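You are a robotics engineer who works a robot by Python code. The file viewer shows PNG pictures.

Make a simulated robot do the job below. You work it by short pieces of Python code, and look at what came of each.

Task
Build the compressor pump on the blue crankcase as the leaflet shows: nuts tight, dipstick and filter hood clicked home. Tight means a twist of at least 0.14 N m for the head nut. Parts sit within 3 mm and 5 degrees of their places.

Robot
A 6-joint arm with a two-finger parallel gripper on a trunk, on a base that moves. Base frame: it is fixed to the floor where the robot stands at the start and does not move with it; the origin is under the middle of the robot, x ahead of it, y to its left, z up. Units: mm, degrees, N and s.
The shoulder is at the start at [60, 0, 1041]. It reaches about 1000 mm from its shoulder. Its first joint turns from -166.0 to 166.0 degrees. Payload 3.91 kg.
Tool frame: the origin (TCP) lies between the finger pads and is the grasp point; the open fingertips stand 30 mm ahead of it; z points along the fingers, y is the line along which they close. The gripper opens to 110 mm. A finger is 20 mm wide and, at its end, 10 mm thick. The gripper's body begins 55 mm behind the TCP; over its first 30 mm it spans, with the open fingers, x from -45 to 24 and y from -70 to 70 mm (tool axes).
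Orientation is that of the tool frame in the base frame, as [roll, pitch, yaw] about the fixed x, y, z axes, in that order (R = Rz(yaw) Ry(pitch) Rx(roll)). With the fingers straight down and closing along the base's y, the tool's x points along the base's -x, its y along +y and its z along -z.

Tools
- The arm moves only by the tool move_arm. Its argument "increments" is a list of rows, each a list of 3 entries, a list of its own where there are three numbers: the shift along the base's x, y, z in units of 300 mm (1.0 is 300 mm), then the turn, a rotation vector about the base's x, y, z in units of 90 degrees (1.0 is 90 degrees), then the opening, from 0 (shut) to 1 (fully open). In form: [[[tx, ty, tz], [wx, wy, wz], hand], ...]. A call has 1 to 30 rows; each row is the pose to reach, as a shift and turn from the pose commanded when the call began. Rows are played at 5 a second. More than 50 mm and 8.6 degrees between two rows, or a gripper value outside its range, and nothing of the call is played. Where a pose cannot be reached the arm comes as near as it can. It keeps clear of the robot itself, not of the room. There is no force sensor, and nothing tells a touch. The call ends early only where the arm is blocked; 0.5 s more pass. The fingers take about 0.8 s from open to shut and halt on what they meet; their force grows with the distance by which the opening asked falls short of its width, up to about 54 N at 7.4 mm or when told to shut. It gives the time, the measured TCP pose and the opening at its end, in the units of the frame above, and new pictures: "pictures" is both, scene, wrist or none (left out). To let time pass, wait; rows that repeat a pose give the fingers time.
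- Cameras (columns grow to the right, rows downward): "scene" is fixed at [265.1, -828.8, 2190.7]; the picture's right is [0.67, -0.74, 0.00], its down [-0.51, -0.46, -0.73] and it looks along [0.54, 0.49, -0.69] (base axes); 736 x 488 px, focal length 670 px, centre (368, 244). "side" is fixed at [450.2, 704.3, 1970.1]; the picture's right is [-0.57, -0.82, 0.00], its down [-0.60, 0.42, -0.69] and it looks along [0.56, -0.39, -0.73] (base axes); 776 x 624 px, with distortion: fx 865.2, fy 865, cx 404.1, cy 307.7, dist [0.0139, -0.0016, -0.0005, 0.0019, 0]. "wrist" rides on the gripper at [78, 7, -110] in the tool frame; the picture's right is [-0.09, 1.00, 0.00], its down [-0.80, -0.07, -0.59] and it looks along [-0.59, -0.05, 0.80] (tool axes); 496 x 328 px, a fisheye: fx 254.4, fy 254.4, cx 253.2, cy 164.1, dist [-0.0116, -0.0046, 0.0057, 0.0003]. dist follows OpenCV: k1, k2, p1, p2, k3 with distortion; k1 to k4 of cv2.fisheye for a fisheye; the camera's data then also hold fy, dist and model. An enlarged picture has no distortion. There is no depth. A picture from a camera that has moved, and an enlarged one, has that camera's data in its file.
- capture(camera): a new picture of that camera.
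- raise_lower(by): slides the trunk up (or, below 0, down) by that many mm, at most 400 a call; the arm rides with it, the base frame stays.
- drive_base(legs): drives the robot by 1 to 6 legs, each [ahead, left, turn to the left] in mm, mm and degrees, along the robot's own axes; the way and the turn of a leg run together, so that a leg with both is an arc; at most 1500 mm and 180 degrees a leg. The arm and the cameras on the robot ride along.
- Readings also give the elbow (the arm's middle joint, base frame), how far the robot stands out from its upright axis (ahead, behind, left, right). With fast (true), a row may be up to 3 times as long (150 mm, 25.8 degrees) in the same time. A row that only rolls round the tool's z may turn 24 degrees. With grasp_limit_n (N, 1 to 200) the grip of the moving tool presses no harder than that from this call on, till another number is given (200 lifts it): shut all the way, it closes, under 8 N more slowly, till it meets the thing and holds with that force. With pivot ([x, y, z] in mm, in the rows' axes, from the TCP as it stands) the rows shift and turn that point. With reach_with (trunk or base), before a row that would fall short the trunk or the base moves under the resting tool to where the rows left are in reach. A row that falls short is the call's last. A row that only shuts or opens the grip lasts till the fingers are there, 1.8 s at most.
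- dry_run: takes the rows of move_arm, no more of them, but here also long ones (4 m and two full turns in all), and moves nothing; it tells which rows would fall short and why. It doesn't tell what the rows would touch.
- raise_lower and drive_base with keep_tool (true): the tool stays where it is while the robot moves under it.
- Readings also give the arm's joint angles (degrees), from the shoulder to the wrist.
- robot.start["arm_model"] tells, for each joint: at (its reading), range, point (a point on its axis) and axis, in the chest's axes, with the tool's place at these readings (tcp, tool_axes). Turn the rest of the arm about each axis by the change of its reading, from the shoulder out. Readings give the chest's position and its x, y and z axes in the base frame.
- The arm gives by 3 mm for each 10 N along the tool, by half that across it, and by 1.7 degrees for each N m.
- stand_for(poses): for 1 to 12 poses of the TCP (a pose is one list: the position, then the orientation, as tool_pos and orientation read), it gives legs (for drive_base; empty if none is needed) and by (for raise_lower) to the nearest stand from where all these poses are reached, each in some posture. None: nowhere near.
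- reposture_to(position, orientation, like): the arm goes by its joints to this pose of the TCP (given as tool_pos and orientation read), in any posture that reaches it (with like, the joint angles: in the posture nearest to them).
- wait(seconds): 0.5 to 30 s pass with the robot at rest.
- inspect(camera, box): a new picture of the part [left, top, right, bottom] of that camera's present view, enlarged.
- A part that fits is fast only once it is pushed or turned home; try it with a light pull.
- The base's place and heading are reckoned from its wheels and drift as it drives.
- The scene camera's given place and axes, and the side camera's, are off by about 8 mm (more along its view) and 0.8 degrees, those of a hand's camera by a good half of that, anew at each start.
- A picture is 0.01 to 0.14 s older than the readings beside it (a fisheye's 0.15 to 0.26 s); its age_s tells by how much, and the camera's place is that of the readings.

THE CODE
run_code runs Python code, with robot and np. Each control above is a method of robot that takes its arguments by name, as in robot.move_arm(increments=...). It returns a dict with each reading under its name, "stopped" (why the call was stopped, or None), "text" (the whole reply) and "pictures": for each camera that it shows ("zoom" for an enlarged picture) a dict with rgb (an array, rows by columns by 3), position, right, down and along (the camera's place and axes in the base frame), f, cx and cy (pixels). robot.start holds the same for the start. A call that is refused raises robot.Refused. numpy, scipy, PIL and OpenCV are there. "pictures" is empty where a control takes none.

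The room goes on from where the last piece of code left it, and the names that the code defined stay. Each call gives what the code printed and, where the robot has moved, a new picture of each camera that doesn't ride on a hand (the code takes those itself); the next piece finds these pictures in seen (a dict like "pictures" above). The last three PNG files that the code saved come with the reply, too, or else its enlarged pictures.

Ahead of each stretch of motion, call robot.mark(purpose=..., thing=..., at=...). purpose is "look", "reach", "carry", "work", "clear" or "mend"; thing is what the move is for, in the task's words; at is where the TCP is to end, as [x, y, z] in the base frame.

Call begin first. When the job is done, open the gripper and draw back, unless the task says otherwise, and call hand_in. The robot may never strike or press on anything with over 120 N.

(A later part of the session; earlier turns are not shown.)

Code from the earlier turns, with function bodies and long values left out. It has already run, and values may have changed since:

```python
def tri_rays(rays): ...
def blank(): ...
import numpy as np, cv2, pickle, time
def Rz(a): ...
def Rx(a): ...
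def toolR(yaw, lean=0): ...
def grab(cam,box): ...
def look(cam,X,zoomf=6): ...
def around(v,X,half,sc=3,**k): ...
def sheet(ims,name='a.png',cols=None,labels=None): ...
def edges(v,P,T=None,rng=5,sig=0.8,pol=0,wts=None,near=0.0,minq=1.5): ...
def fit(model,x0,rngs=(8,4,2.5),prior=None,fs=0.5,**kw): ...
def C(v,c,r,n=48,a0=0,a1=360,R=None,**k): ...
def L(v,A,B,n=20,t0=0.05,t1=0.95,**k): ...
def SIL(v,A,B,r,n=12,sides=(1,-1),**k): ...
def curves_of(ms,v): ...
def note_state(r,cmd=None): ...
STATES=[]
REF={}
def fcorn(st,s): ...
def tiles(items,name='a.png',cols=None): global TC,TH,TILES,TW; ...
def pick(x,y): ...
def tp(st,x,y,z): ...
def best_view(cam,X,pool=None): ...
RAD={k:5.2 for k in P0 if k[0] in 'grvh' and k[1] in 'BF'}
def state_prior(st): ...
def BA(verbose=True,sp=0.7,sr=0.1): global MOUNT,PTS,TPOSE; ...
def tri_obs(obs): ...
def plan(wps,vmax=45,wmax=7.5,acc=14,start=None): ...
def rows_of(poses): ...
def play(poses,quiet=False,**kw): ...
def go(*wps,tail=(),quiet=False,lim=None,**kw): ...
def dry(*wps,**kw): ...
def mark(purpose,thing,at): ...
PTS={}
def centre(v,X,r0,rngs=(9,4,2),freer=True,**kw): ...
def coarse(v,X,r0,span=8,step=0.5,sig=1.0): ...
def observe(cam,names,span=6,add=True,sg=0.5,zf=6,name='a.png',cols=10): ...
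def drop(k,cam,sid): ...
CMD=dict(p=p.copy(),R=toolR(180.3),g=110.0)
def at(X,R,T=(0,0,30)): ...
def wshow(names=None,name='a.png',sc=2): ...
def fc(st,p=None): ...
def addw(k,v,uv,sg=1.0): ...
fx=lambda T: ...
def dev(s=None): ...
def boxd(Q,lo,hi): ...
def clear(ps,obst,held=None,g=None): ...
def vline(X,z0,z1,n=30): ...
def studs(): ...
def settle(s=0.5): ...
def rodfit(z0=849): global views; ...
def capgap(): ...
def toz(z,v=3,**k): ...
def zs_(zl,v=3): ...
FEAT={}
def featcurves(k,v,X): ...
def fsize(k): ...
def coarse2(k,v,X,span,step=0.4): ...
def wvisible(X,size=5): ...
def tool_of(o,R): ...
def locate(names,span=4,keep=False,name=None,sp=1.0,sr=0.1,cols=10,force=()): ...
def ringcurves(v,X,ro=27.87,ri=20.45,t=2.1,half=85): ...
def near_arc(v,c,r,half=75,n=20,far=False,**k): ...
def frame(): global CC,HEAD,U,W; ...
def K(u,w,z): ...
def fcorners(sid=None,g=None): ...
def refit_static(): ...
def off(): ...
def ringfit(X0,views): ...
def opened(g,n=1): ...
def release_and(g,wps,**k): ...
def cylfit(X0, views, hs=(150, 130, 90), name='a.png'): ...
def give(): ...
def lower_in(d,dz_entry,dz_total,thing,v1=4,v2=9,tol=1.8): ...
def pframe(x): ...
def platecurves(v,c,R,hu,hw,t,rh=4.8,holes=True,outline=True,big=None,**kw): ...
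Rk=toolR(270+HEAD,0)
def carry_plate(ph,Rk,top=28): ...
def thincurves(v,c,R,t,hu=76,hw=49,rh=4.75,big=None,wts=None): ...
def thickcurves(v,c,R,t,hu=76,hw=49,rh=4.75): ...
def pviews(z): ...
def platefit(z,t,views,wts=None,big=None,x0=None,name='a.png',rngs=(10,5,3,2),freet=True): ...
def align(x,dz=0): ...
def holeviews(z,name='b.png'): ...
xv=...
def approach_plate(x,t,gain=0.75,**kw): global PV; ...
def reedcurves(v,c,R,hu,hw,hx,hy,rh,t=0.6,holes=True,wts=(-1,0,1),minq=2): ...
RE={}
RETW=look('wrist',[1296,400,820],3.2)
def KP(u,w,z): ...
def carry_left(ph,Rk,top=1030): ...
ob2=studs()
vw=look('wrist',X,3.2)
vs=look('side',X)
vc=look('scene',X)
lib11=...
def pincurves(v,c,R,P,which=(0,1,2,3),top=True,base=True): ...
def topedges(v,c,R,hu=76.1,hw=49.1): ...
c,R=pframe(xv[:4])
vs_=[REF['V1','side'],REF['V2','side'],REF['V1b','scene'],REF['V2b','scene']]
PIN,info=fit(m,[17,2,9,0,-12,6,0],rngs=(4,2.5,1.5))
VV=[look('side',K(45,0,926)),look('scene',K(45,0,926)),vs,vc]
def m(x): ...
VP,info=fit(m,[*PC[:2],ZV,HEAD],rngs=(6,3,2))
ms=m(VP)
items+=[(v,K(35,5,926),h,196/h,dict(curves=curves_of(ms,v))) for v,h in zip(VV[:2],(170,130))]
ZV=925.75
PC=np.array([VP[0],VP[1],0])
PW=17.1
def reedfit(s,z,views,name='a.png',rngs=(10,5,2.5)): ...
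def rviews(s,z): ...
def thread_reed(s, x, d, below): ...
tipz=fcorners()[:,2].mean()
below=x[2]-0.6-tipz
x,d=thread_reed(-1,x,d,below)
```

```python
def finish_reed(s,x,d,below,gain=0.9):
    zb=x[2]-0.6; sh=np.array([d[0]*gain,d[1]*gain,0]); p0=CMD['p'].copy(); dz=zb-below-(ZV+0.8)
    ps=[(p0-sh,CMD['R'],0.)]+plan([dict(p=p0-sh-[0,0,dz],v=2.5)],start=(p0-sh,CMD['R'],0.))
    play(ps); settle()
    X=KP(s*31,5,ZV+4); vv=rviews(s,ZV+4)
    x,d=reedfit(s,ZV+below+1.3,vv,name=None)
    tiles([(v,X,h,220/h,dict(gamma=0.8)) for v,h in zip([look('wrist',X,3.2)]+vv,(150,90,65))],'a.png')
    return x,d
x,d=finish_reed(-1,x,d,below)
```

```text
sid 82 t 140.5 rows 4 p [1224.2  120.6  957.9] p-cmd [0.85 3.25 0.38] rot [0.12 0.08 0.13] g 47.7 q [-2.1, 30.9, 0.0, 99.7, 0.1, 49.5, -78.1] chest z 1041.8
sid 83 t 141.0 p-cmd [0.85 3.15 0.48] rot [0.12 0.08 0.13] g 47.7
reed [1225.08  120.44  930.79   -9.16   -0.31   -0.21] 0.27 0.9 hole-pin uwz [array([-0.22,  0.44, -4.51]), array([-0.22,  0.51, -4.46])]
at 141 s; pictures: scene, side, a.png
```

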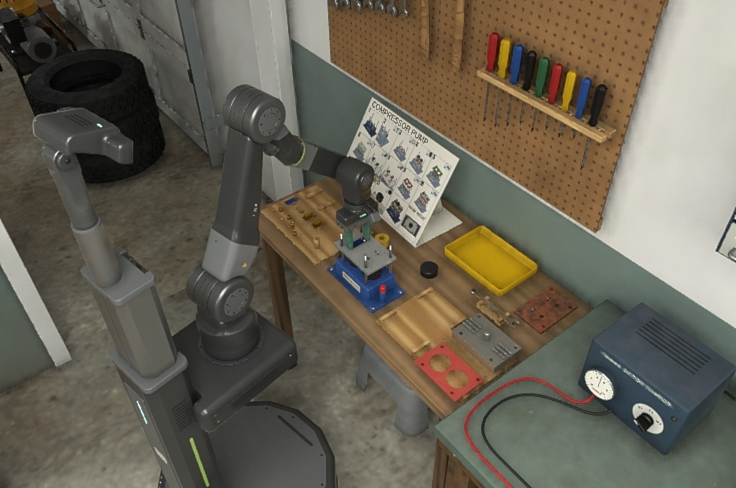

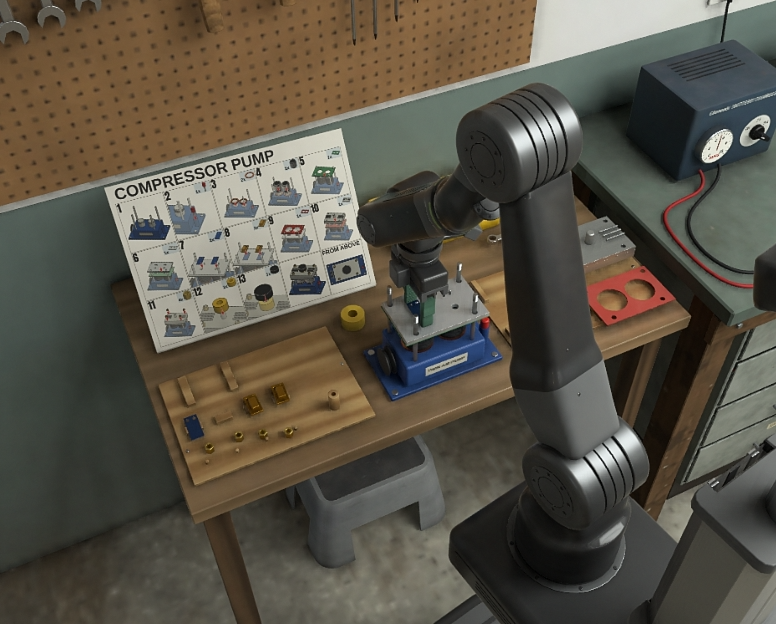

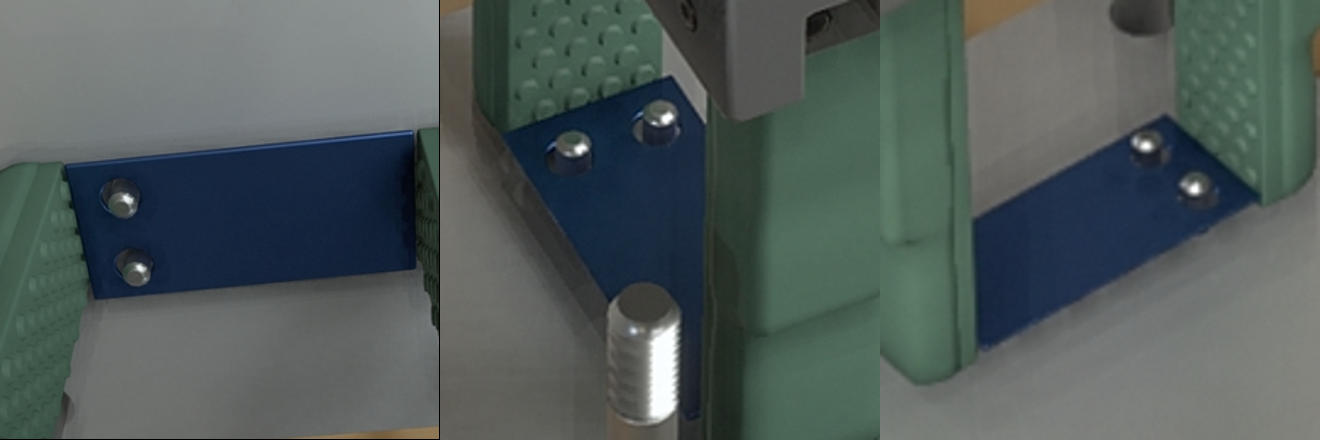

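```python
p0=CMD['p'].copy()
mark('clear','reed',p0+[0,0,70])
play(opened(56),quiet=True)
x=RE['e1']; Rg=toolR(270+x[3],0)
pg=at([x[0],x[1],810.8],Rg)-[0.9,1.8,0.3]
def to_left(pg,Rg,g):
    p0=CMD['p'].copy()
    return [dict(p=[p0[0],p0[1],1030],r=25,v=30),dict(p=[p0[0]+25,p0[1]+130,1035],r=60),dict(p=pg+[0,-5,130],R=Rg,g=g,r=80),dict(p=pg+[0,0,25],r=10),dict(p=pg,v=10)]
ps=plan(to_left(pg,Rg,56)); clear(ps,ob2)
mark('reach','reed',pg)
play(ps); settle()
locate(['e1','nut2','nut3','nut4'],force=['e1'])
print('tips',fcorners().mean(0),RE['e1'])
x,d=reedfit(-1,ZV+0.7,[look('scene',KP(-31,0,ZV))],name='a.png',rngs=(5,2.5))
```

```text
clearance [(('sFL', 'finger'), 13.1), (('sBL', 'finger'), 24.2), (('sBL', 'body'), 52.3), (('sFL', 'body'), 52.3), (('sFR', 'finger'), 67.0)]
sid 85 t 147.2 rows 19 p [1313.4  507.2  842.5] p-cmd [-0.3   3.26  2.  ] rot [0.05 0.3  0.04] g 56.7 q [-39.3, 60.0, 0.0, 65.8, 0.2, 54.2, -41.0] chest z 1041.4
sid 86 t 147.7 p-cmd [-0.2   3.36  2.1 ] rot [0.05 0.3  0.04] g 56.7
locate {'e1': 0.3, 'nut2': 0.2} vs reading [ 0.53  0.03  0.68  0.05 -0.08  0.32] sd [0.12 0.13 0.33]
state 86 true-cmd [1.5  3.65 0.72] rot [0.05 0.28 0.11]
tips [1315.06  507.61  811.22] [1314.6   505.74  813.66   -9.54   10.95   23.95    5.5    17.      2.58    0.3 ]
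reed [1244.09  139.52  901.26  -10.24   -1.1    -0.63] 0.19 0.92 hole-pin uwz [array([-21.86,  16.14, -33.94]), array([-21.86,  16.  , -33.75])]
at 148 s; pictures: scene, side, a.png
```

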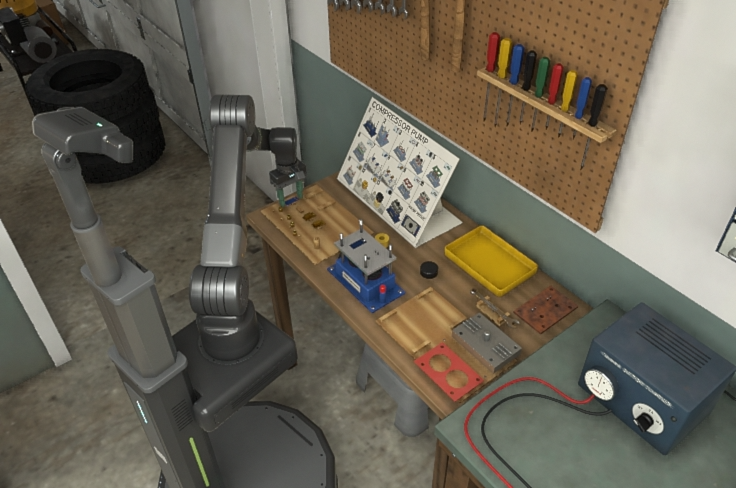

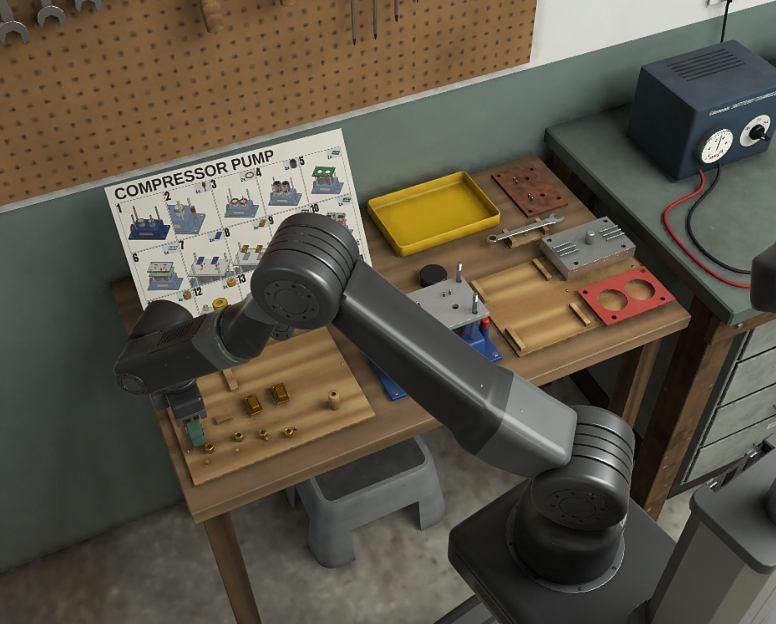

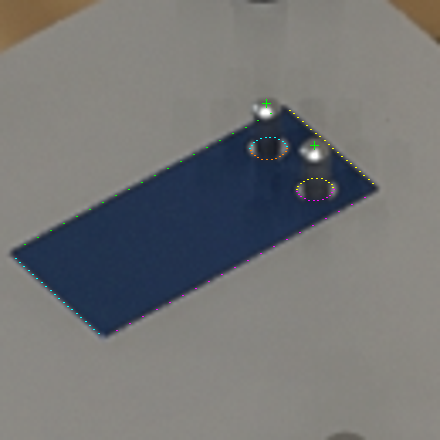

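```python
pn=CMD['p']+[-0.4,-1.5,-0.8]
play([(pn,CMD['R'],56.),(pn,CMD['R'],0.)],grasp_limit_n=15)
assert 44<STATES[-1]['g']<50
ph=at(KP(31,0,ZV+9+3.5-2.7),Rk)-[1.0,2.0,0]
ps=plan(carry_left(ph,Rk)); clear(ps,ob2,held=([-11,-24,26],[11,24,28]),g=48)
mark('carry','reed',ph)
play(ps); settle()
locate(['portR','sFR','sBR','hood','bFR','vBL'][1:3]+['bFR'],span=2,name='b.png')
vv=rviews(1,ZV+12)
x,d=reedfit(1,ZV+13,vv)
print(fcorners()[:,2].mean())
```

```text
sid 87 t 149.0 rows 2 p [1313.7  505.7  839.8] p-cmd [0.4  3.26 0.1 ] rot [0.03 0.2  0.04] g 47.9 q [-39.3, 59.9, 0.0, 66.3, 0.2, 53.8, -41.0] chest z 1041.4
clearance [(('sFR', 'finger'), 6.0), (('sFR', 'held'), 11.9), (('sBR', 'finger'), 17.1), (('sBR', 'held'), 21.1), (('sBL', 'finger'), 32.1)]
sid 88 t 154.4 rows 21 p [1215.1   60.8  967.4] p-cmd [1.86 3.53 1.85] rot [0.13 0.18 0.02] g 47.9 q [6.1, 30.1, 0.0, 99.0, 0.1, 51.1, -86.3] chest z 1041.5
sid 89 t 154.9 p-cmd [1.96 3.73 1.95] rot [0.13 0.18 0.02] g 47.9
locate {'sFR': 0.3, 'sBR': 0.3} vs reading [-0.35 -0.63  1.77 -0.11 -0.05  0.16] sd [0.12 0.14 0.3 ]
state 89 true-cmd [2.78 2.69 2.46] rot [0.15 0.18 0.1 ]
reed [1215.34   59.91  940.69   -9.49   -0.25    0.2 ] 0.22 0.97 hole-pin uwz [array([-0.81,  0.87,  5.27]), array([-0.81,  0.87,  5.33])]
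938.0132874796159
at 155 s; pictures: scene, side, b.png, a.png
```

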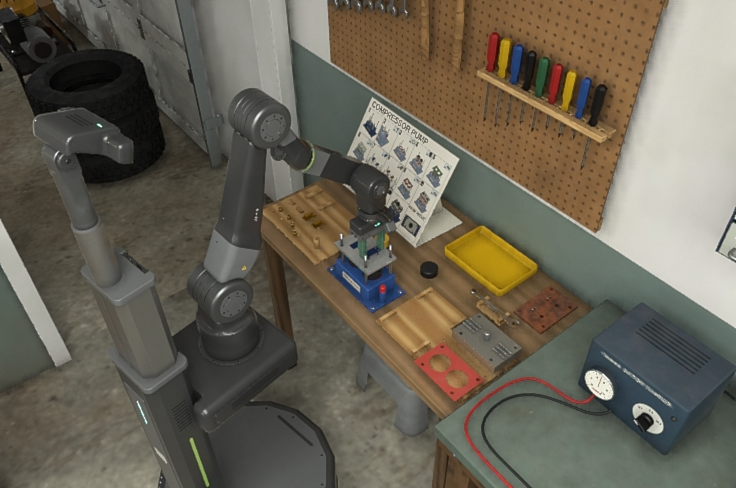

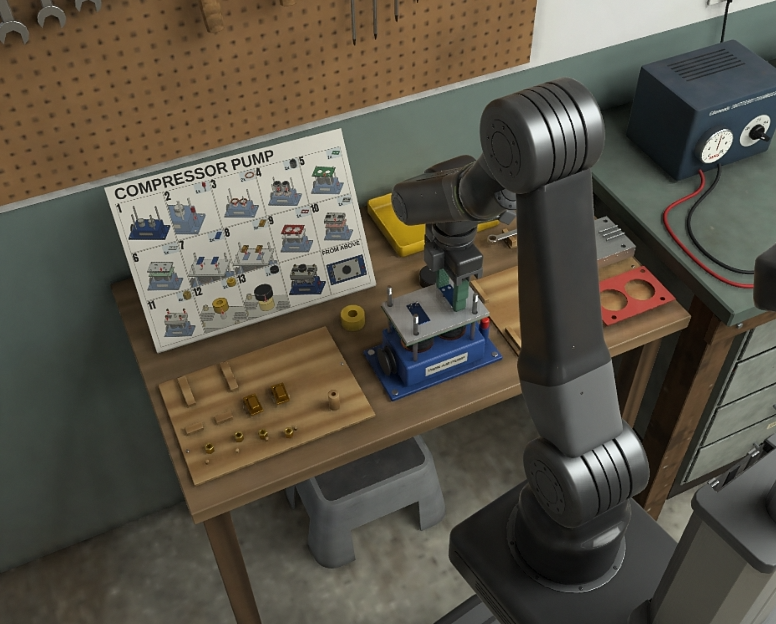

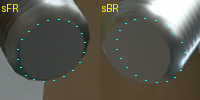

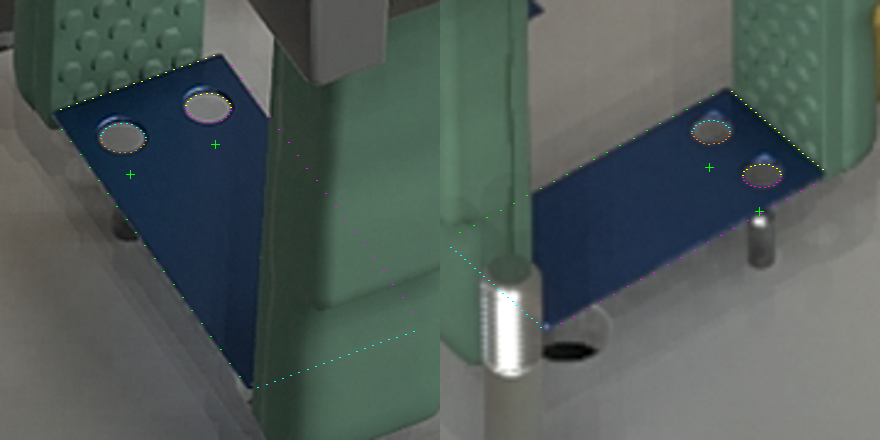

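```python
mark('carry','reed',CMD['p']-[0,0,11])
go(dict(p=CMD['p']-[d[0]*0.5,d[1]*0.6,d[2]-1.8],v=3)); settle()
x,d=reedfit(1,ZV+11,rviews(1,ZV+10),name=None)
if np.linalg.norm(d[:2])<1.4 and d[2]>0: x,d=finish_reed(1,x,d,2.7,gain=0.85)
else: blank()
```

```text
sid 90 t 155.6 rows 2 p [1214.3   58.7  964. ] p-cmd [1.55 1.82 1.95] rot [0.13 0.18 0.02] g 47.9 q [6.3, 30.5, 0.0, 99.2, 0.1, 50.5, -86.6] chest z 1041.5
sid 91 t 156.1 p-cmd [1.45 1.92 2.05] rot [0.13 0.18 0.02] g 47.9
reed [1214.46   57.79  936.82   -9.5     0.13    0.14] 0.24 0.98 hole-pin uwz [array([1.42, 0.36, 1.44]), array([1.42, 0.36, 1.42])]
at 156 s; pictures: scene, side, z.png
```

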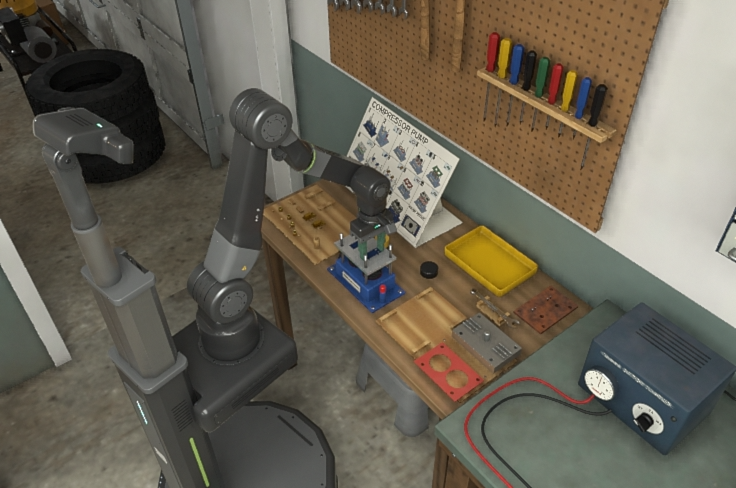

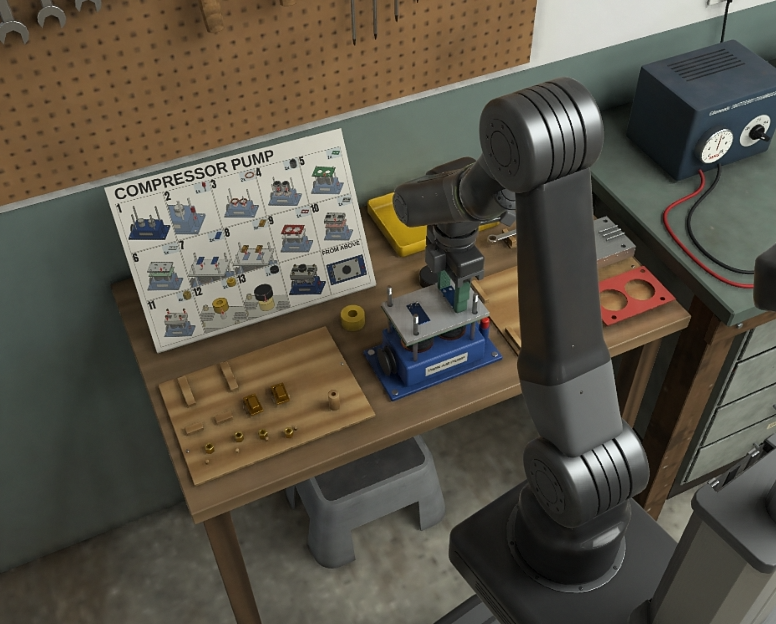

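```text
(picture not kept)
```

```python
x,d=finish_reed(1,x,d,2.7,gain=0.9)
```

```text
sid 92 t 157.3 rows 4 p [1212.2   59.2  956.2] p-cmd [-0.44  1.    1.12] rot [0.13 0.18 0.02] g 47.9 q [6.1, 31.0, 0.0, 99.7, 0.1, 49.4, -86.3] chest z 1041.5
sid 93 t 157.8 p-cmd [-0.34  1.    1.12] rot [0.13 0.18 0.02] g 47.9
reed [1213.53   59.64  930.29   -9.39   -0.17   -0.12] 0.22 0.94 hole-pin uwz [array([-0.28, -0.88, -5.04]), array([-0.28, -0.85, -5.01])]
at 158 s; pictures: scene, side, a.png
```

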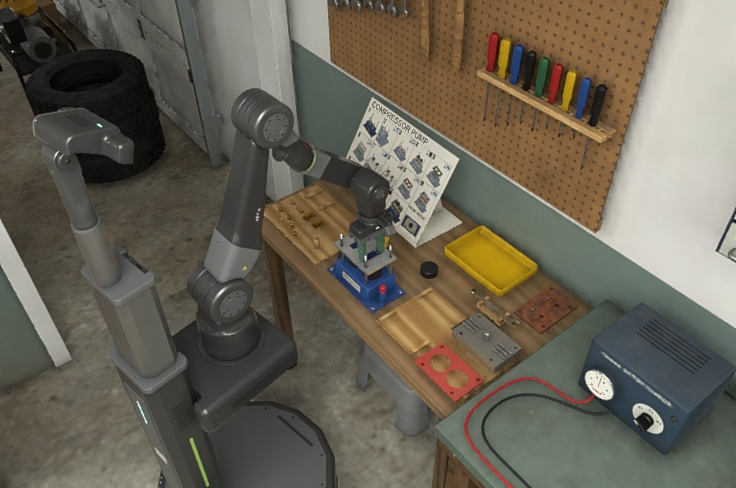

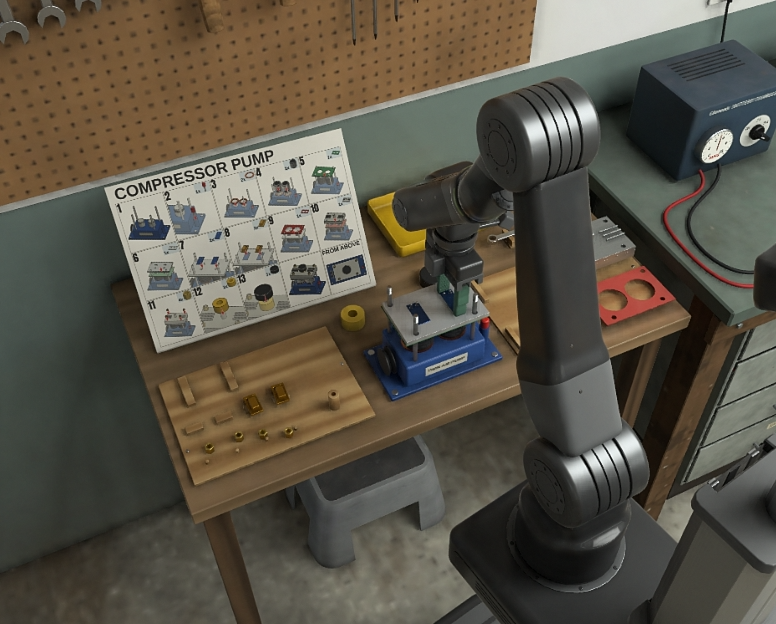

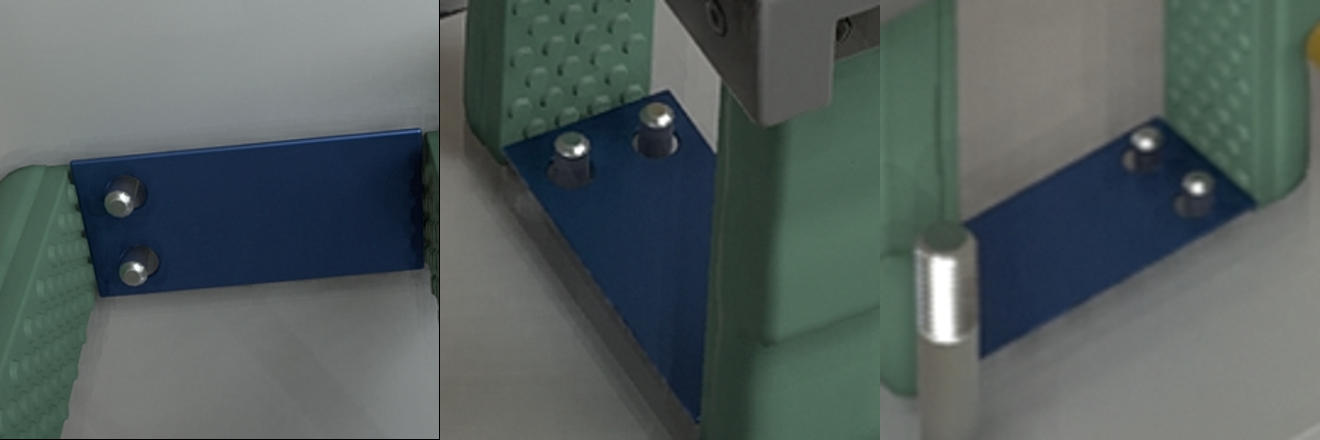

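```python
lib12=r'''
def retcurves(v,c,R,S,holes=True,block=True,minq=2):
    # S: hu,hw,t,hy,rh, block: bu,b0,b1,bh ; c = centre of the base plate's top
    hu,hw,t,hy,rh,bu,b0,b1,bh=S; n=R[:,2]; cam=v.pose()[0]; o=[]
    dc=R.T@(cam-c)
    def hidden(P):
        Q=(P-c)@R; m=np.zeros(len(P),bool)
        for z in np.linspace(0.5,bh,8):
            s=(z-Q[:,2])/(dc[2]-Q[:,2]); Y=Q+s[:,None]*(dc-Q)
            m|=(s>0)&(np.abs(Y[:,0])<bu+0.8)&(Y[:,1]>b0-0.8)&(Y[:,1]<b1+0.8)
        return m
    Q=[c+R@np.array([a*hu,b*hw,0]) for a,b in ((-1,-1),(1,-1),(1,1),(-1,1))]
    for i in range(4):
        A,B=Q[i],Q[(i+1)%4]; near=(cam-A)@np.cross(B-A,n)>0; dz=n*t if near else 0
        o.append(L(v,A-dz,B-dz,20,wts=(1,0.6,-2.2),minq=minq))
    if holes:
        for s in (-1,1): o.append(C(v,c+R@[s*5.5,hy,0],rh,20,R=R,minq=minq))
    return o
'''
open('lib.py','a').write(lib12); exec(lib12)
RT={}
v=REF['s3']; v2=REF['c2']
g={}
for k,ps,pc in (('t1',[(96,705),(184,675),(246,794),(158,827)],[(531,285),(563,312),(486,350),(454,326)]),('t2',[(297,621),(386,597),(434,721),(345,746)],[(604,343),(634,368),(553,406),(524,382)])):
    Q=np.array([tri_rays([v.ray(a,1.5),v2.ray(b,1.5)])[0] for a,b in zip(ps,pc)]); print(k,Q)
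    w=Q[0]-Q[3]+Q[1]-Q[2]; g[k]=[*Q.mean(0),np.degrees(np.arctan2(w[1],w[0])),np.linalg.norm(w)/4]
print(g)
print('block top',[tri_rays([v.ray(a,1.5),v2.ray(b,1.5)])[0] for a,b in (((166,779),(469,309)),((211,763),(487,322)),((131,709),(508,287)))])
vs_=[REF['L4','side'],REF['s3'],REF['c2'],look('side',[1295,375,818]),RETW]
def m(x):
    o=[]
    for i in (0,1):
        c,R=pframe([x[3*i],x[3*i+1],x[6],x[3*i+2]]); S=[x[7],x[8],x[9],x[10],x[11],6,-17,7,10]
        for v in (vs_ if i==0 else vs_[:4]): o+=retcurves(v,c,R,S)
    return o
x,info=fit(m,[g['t1'][0],g['t1'][1],g['t1'][3],g['t2'][0],g['t2'][1],g['t2'][3],816,11,g['t1'][4],3,g['t1'][4]-6,2.6],rngs=(7,4,2)); print(x,info['med'],info['inl'])
RT={'t1':np.array([x[0],x[1],x[6],x[2]]),'t2':np.array([x[3],x[4],x[6],x[5]])}; RS=[x[7],x[8],x[9],x[10],x[11],6,-17,7,10]
ms=m(x); tiles([(vs_[0],RT['t1'][:3],90,2.5,dict(curves=curves_of(ms,vs_[0]))),(vs_[0],RT['t2'][:3],90,2.5,dict(curves=curves_of(ms,vs_[0]))),(vs_[2],RT['t1'][:3],56,4,dict(curves=curves_of(ms,vs_[2]))),(RETW,RT['t1'][:3],150,1.5,dict(curves=curves_of(ms,RETW)))],'a.png')
```

```text
t1 [[1319.06  412.26  816.55]
 [1316.48  391.08  815.27]
 [1277.73  396.2   816.45]
 [1280.17  417.16  816.48]]
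t2 [[1312.75  362.7   817.84]
 [1308.47  341.97  817.9 ]
 [1271.31  350.72  816.82]
 [1275.68  371.09  816.23]]
{'t1': [np.float64(1298.3583508365402), np.float64(404.17346622493886), np.float64(816.187895269288), np.float64(-7.350181702914662), np.float64(19.572183779163353)], 't2': [np.float64(1292.0514654095718), np.float64(356.6199590544705), np.float64(817.2005792264689), np.float64(-12.99442395902334), np.float64(19.058068869138843)]}
block top [array([1284.26,  411.6 ,  826.04]), array([1283.61,  400.78,  825.15]), array([1304.5 ,  409.07,  827.27])]
[1298.13  404.72   -7.9  1292.27  356.7   -13.29  816.61   10.7    19.86    3.28   13.07    2.6 ] 0.20266876396600872 0.9606382978723405
at 158 s; pictures: a.png
```

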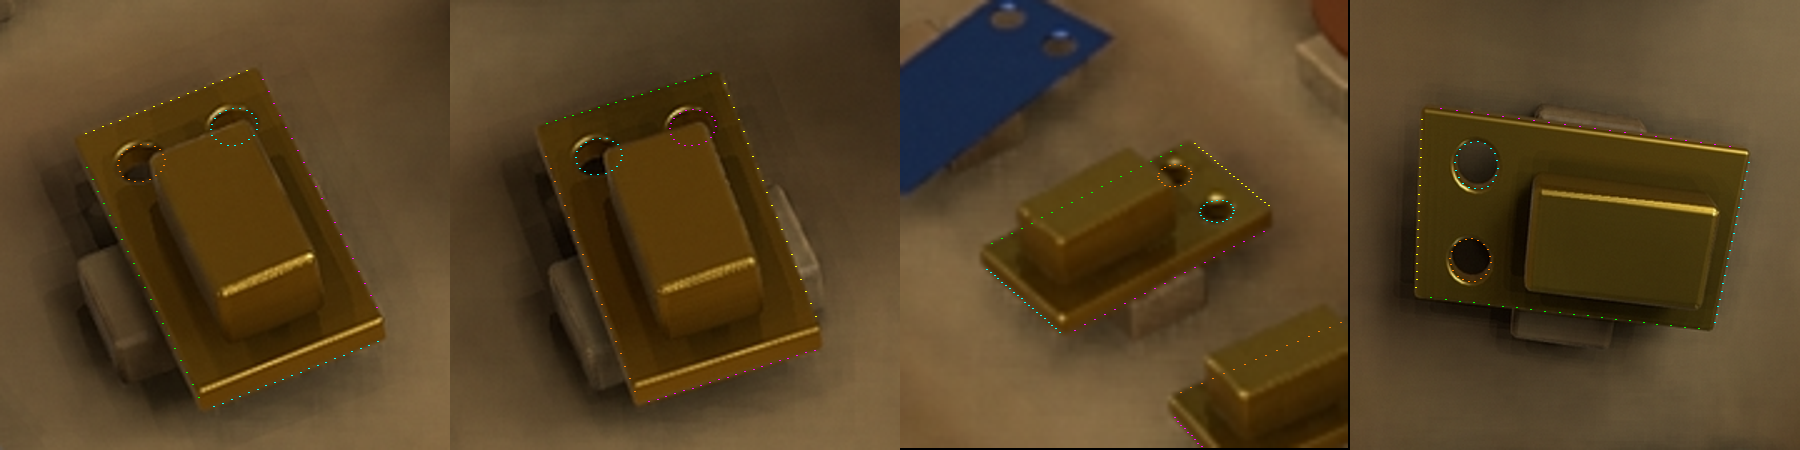

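```python
RS=[10.8,19.9,3.2,13.05,2.6,6,-17,7,10]
p0=CMD['p'].copy()
mark('clear','reed',p0+[0,0,70])
play(opened(56),quiet=True)
x=RT['t2']; Rg=toolR(270+x[3],0)
pg=at([x[0],x[1],811.5],Rg)-[1.0,2.2,0.3]
ps=plan(to_left(pg,Rg,49)); clear(ps,ob2)
mark('reach','reed retainer',pg)
play(ps); settle()
for k in RT:
    PTS[k]=RT[k][:3].copy(); FEAT[k]=((lambda k:(lambda v,X:retcurves(v,X,Rz(RT[k][3]-90),RS)))(k),23)
RAD['nail2']=2.6
locate(['t2','nut4','nut3','nail2'],force=['t2'],name='b.png')
print('tips',fcorners().mean(0),RT['t2'])
vc=look('scene',KP(0,0,ZV)); tiles([(vc,KP(0,0,ZV),130,2,dict(curves=[m[1] for s in (-1,1) for m in reedcurves(vc,KP(s*31,0.1,ZV+0.6),Rz(HEAD-90),11,24,5.5,17,2.6,holes=False)]))],'a.png')
```

```text
clearance [(('sFR', 'finger'), 6.8), (('sBR', 'finger'), 17.9), (('sFL', 'finger'), 33.9), (('sBL', 'finger'), 33.9), (('sFR', 'body'), 49.9)]
sid 95 t 163.0 rows 17 p [1292.6  357.1  842.2] p-cmd [1.33 2.6  1.  ] rot [-0.17  0.14  0.09] g 49.4 q [-28.0, 52.3, 0.0, 84.2, -0.1, 43.6, -48.5] chest z 1041.1
sid 96 t 163.5 p-cmd [1.33 2.6  1.  ] rot [-0.17  0.14  0.09] g 49.4
locate {'t2': 0.1, 'nut4': 0.2} vs reading [ 0.69  0.23 -0.74 -0.03 -0.19 -0.13] sd [0.12 0.23 0.35]
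state 96 true-cmd [ 3.12  2.83 -0.15] rot [-0.19  0.14  0.14]
tips [1294.31  357.23  811.05] [1292.27  356.7   816.61  -13.29]
at 164 s; pictures: scene, side, b.png, a.png
```

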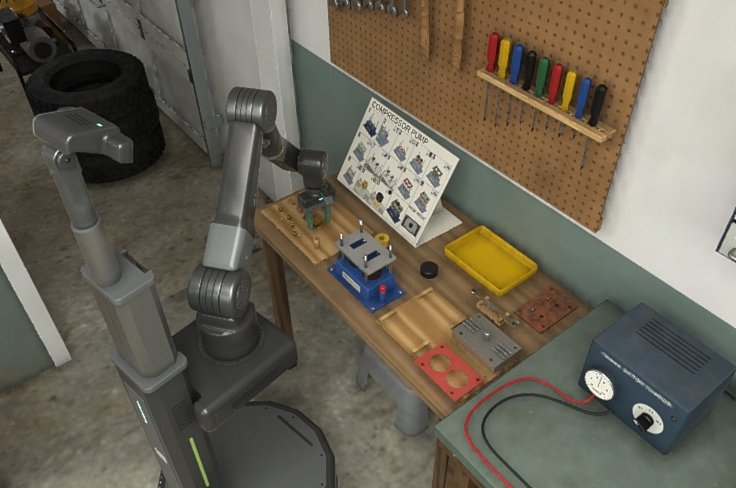

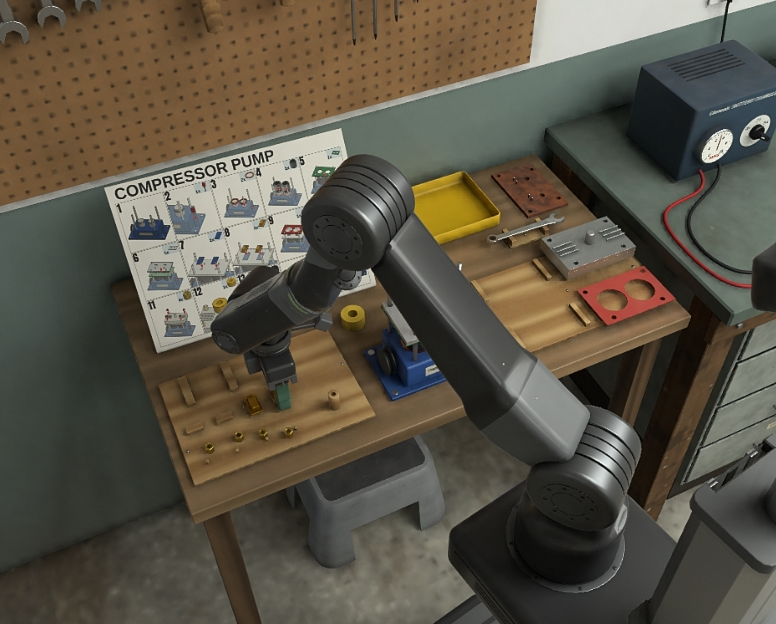

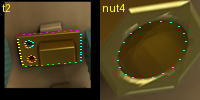

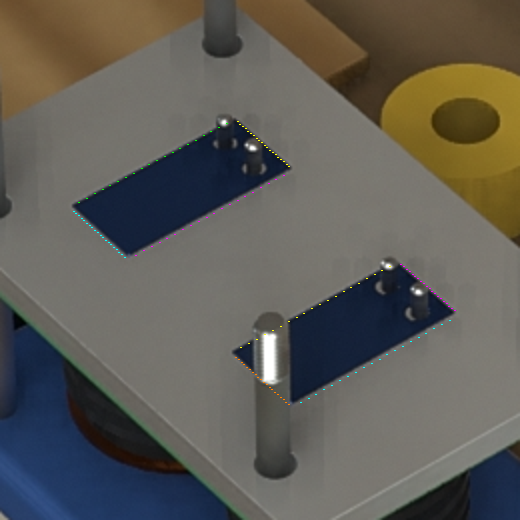

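```python
def retfit(s,z,views,name='a.png',rngs=(10,5,2.5),tiltw=1.5):
    def m(x):
        c,R=pframe(x[:6]); return sum([retcurves(v,c,R,RS,minq=3) for v in views],[])
    x,info=fit(m,[*KP(s*31,4.05,z),HEAD,0,0],rngs=rngs,prior=lambda y:np.array([y[4],y[5],(y[3]-HEAD)*0.5])*tiltw); c,R=pframe(x)
    D=[c+R@[du,13.05,-3.2]-KP(s*31+du,PW,ZV+9) for du in (-5.5,5.5)]
    print('ret',x,round(info['med'],2),round(info['inl'],2),'hole-pin uwz',[np.array([d@U,d@W,d[2]]) for d in D])
    ms=m(x)
    if name: tiles([(v,KP(s*31,5,z-3),h,220/h,dict(curves=curves_of(ms,v),gamma=0.8,pts=[KP(s*31+du,PW,ZV+9) for du in (-5.5,5.5)])) for v,h in zip(views,[{'wrist':150,'side':90,'scene':65}[v.cam] for v in views])],name)
    return x,np.mean(D,0)
pn=CMD['p']+[-1.2,-0.3,0.4]
play([(pn,CMD['R'],0.)],grasp_limit_n=20)
assert 37<STATES[-1]['g']<42
ph=at(KP(-31,4.05,ZV+9+4-1.8),Rk)-[1.3,2.1,0.3]
ps=plan(carry_left(ph,Rk)); clear(ps,ob2,held=([-11,-20,15],[11,20,29]),g=40)
mark('carry','reed retainer',ph)
play(ps); settle()
locate(['portR','pinR0','filt'][2:]+['hood'][:0],span=3)
vv=rviews(-1,ZV+14); vw=look('wrist',KP(-31,5,ZV+12),3.2)
x,d=retfit(-1,ZV+16.2,vv,name=None)
x2,d2=retfit(-1,ZV+16.2,[vw]+vv)
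print(fcorners()[:,2].mean())
```

```text
sid 97 t 164.8 rows 1 p [1290.9  357.   842.2] p-cmd [0.83 2.8  0.6 ] rot [-0.1   0.02  0.09] g 39.7 q [-28.0, 52.1, 0.0, 84.6, -0.1, 43.3, -48.5] chest z 1041.2
clearance [(('sFL', 'finger'), 13.3), (('sFL', 'held'), 21.9), (('sBL', 'finger'), 23.2), (('sBL', 'held'), 26.3), (('sBL', 'body'), 52.7)]
sid 98 t 169.0 rows 16 p [1225.8  121.   967.1] p-cmd [-1.39  3.35  0.45] rot [-0.16  0.23 -0.08] g 39.7 q [-2.3, 30.1, 0.0, 99.0, -0.2, 51.2, -77.6] chest z 1042.7
sid 99 t 169.5 p-cmd [-1.39  3.25  0.35] rot [-0.15  0.33 -0.08] g 39.7
locate {'filt': 0.1} vs reading [-0.22 -0.25 -0.25 -0.14  0.2  -0.08] sd [0.6  0.48 0.84]
state 99 true-cmd [-0.6   3.09 -0.24] rot [-0.13  0.25 -0.05]
ret [1226.66  120.76  941.12   -9.41   -0.01   -0.11] 0.22 0.88 hole-pin uwz [array([-0.72, -1.98,  3.19]), array([-0.72, -1.96,  3.19])]
ret [1226.41  120.64  940.96   -9.7    -0.24   -1.21] 0.28 0.87 hole-pin uwz [array([-0.49, -2.12,  3.29]), array([-0.49, -2.15,  3.29])]
936.40906839832
at 170 s; pictures: scene, side, a.png
```

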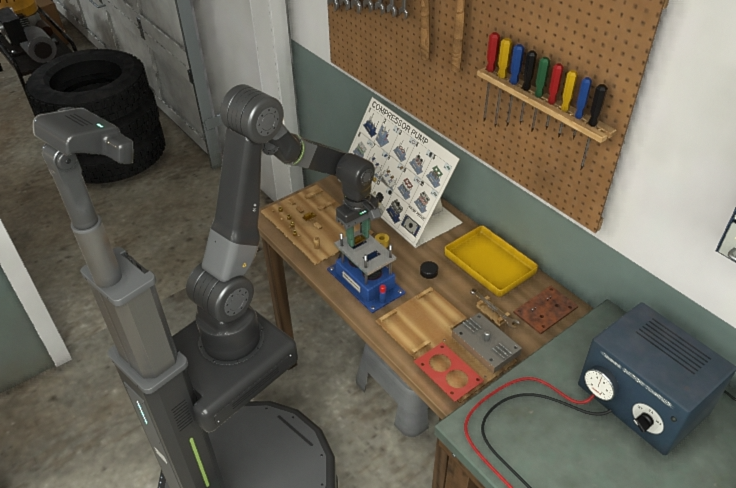

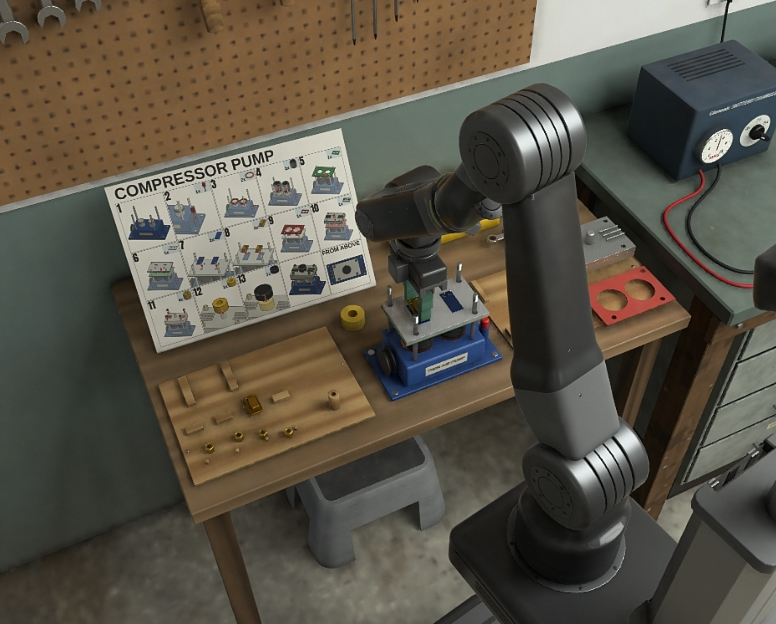

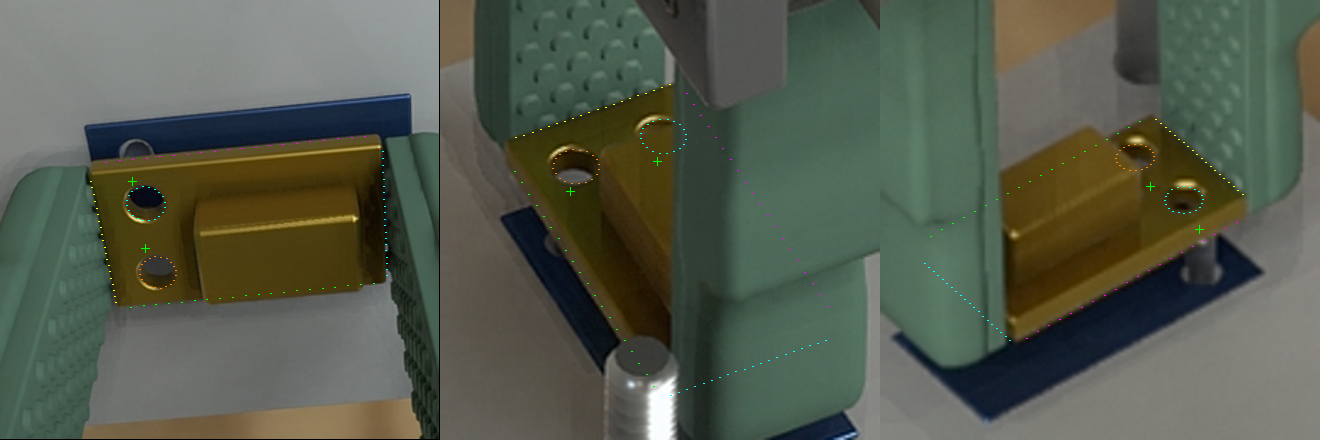

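```python
def finish_ret(s,x,d,below,gain=0.85):
    zb=x[2]-3.2; sh=np.array([d[0]*gain,d[1]*gain,0]); p0=CMD['p'].copy(); dz=zb-below-(ZV+0.7+0.6)
    ps=[(p0-sh,CMD['R'],0.)]+plan([dict(p=p0-sh-[0,0,dz],v=2.5)],start=(p0-sh,CMD['R'],0.))
    play(ps); settle()
    X=KP(s*31,5,ZV+6); vv=rviews(s,ZV+6)
    x,d=retfit(s,ZV+below+4.6,vv,name=None)
    tiles([(v,X,h,220/h,dict(gamma=0.8)) for v,h in zip([look('wrist',X,3.2)]+vv,(150,90,65))],'a.png')
    return x,d
mark('carry','reed retainer',CMD['p']-[0,0,9])
go(dict(p=CMD['p']-[d[0]*0.55,d[1]*0.55,d[2]-1.5],v=3)); settle()
x,d=retfit(-1,ZV+13.7,rviews(-1,ZV+12),name=None)
if np.linalg.norm(d[:2])<1.8 and d[2]>0: x,d=finish_ret(-1,x,d,1.6)
else: blank()
```

```text
sid 100 t 170.0 rows 1 p [1228.   119.5  965.2] p-cmd [-0.19  2.42  0.24] rot [-0.15  0.33 -0.08] g 39.7 q [-2.1, 30.5, 0.0, 98.8, -0.1, 51.0, -77.8] chest z 1042.7
sid 101 t 170.5 p-cmd [-0.39  2.52  0.44] rot [-0.15  0.33 -0.08] g 39.7
ret [1228.25  119.95  939.33   -9.43    0.06    0.02] 0.26 0.87 hole-pin uwz [array([-0.18, -0.29,  1.38]), array([-0.18, -0.27,  1.37])]
sid 102 t 171.8 rows 4 p [1227.7  119.5  958.7] p-cmd [-0.7   2.61  1.22] rot [-0.15  0.33 -0.08] g 39.7 q [-2.1, 31.2, 0.0, 99.1, -0.1, 50.0, -77.8] chest z 1042.7
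sid 103 t 172.3 p-cmd [-0.8   2.51  1.22] rot [-0.15  0.33 -0.08] g 39.7
ret [1228.88  119.77  932.56   -8.51    1.54    1.23] 0.34 0.69 hole-pin uwz [array([-0.39,  0.2 , -5.59]), array([-0.4 ,  0.39, -5.85])]
at 172 s; pictures: scene, side, a.png
```

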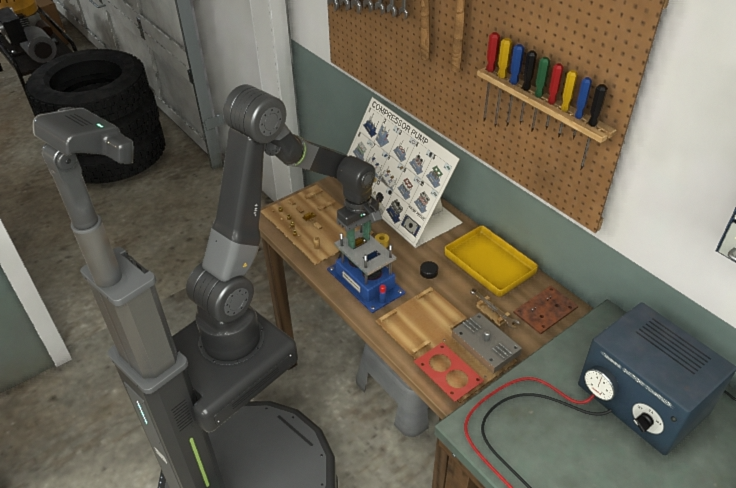

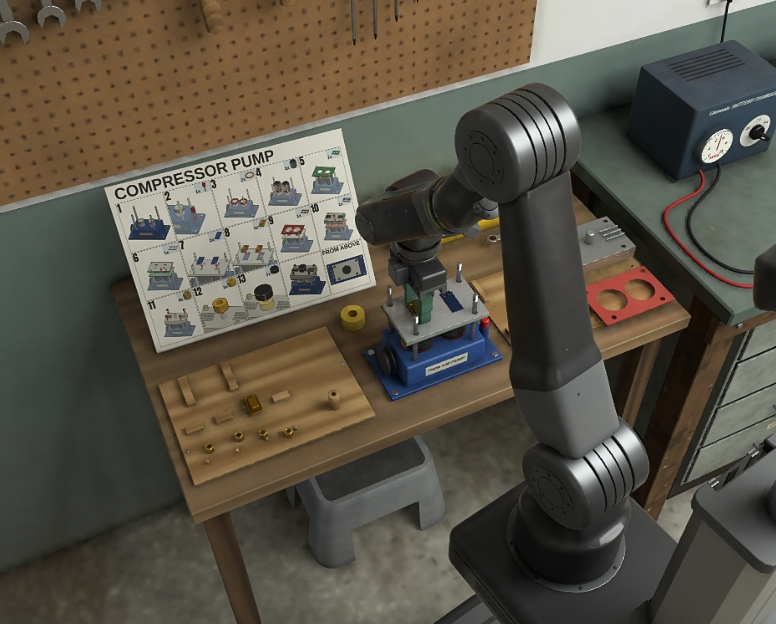

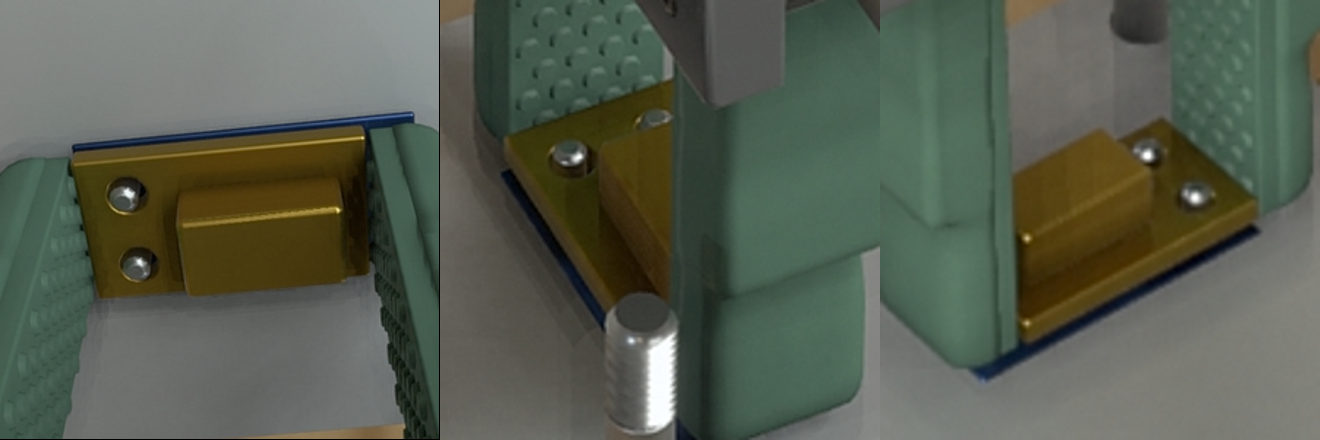

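```python
p0=CMD['p'].copy()
mark('clear','reed retainer',p0+[0,0,70])
play(opened(49),quiet=True)
x=RT['t1']; Rg=toolR(270+x[3],0)
pg=at([x[0],x[1],811.7],Rg)-[1.6,2.6,0.2]
ps=plan(to_left(pg,Rg,49)); clear(ps,ob2)
mark('reach','reed retainer',pg)
play(ps); settle()
locate(['t1','nut4','nut3'],force=['t1'])
tips=fcorners().mean(0); print('tips',tips,RT['t1'])
vc=look('scene',KP(0,0,ZV)); im1=around(vc,KP(-31,0,ZV+4),70,3,curves=[m[1] for m in retcurves(vc,KP(-31,4.05,ZV+3.9),Rz(HEAD-90),RS)])
e=np.array([x[0],x[1],811.7])-tips; assert np.abs(e).max()<3
play([(CMD['p']+0.6*e,CMD['R'],0.)],grasp_limit_n=20)
assert 37<STATES[-1]['g']<42
ph=at(KP(31,4.05,ZV+9+4-1.6),Rk)-[1.0,2.2,0.5]
ps=plan(carry_left(ph,Rk)); clear(ps,ob2,held=([-11,-20,15],[11,20,29]),g=40)
mark('carry','reed retainer',ph)
play(ps); settle()
vv=rviews(1,ZV+14)
x,d=retfit(1,ZV+16.2,vv)
im1.save('b.png')
```

```text
clearance [(('sFL', 'finger'), 13.0), (('sBL', 'finger'), 23.7), (('sBL', 'body'), 52.0), (('sFL', 'body'), 52.0), (('sFR', 'finger'), 67.4)]
sid 105 t 177.2 rows 17 p [1296.9  406.9  841.6] p-cmd [0.37 4.78 0.1 ] rot [-0.01 -0.1  -0.  ] g 48.7 q [-32.3, 54.2, 0.0, 80.0, -0.1, 45.7, -49.4] chest z 1041.6
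sid 106 t 177.7 p-cmd [0.67 5.08 0.  ] rot [-0.01 -0.1  -0.  ] g 48.7
locate {'nut4': 0.8, 'nut3': 1.1} vs reading [-0.48  0.51 -2.21  0.21 -0.28  0.46] sd [0.26 0.31 0.6 ]
state 106 true-cmd [ 0.73  4.93 -2.99] rot [ 0.01 -0.12  0.13]
tips [1297.32  407.06  808.51] [1298.13  404.72  816.61   -7.9 ]
Traceback (most recent call last):
  File "code75", line 13, in <module>
    e=np.array([x[0],x[1],811.7])-tips; assert np.abs(e).max()<3
                                               ^^^^^^^^^^^^^^^^^
AssertionError
at 178 s; pictures: scene, side, 476_zoom.png, 477_zoom.png, 478_zoom.png
```

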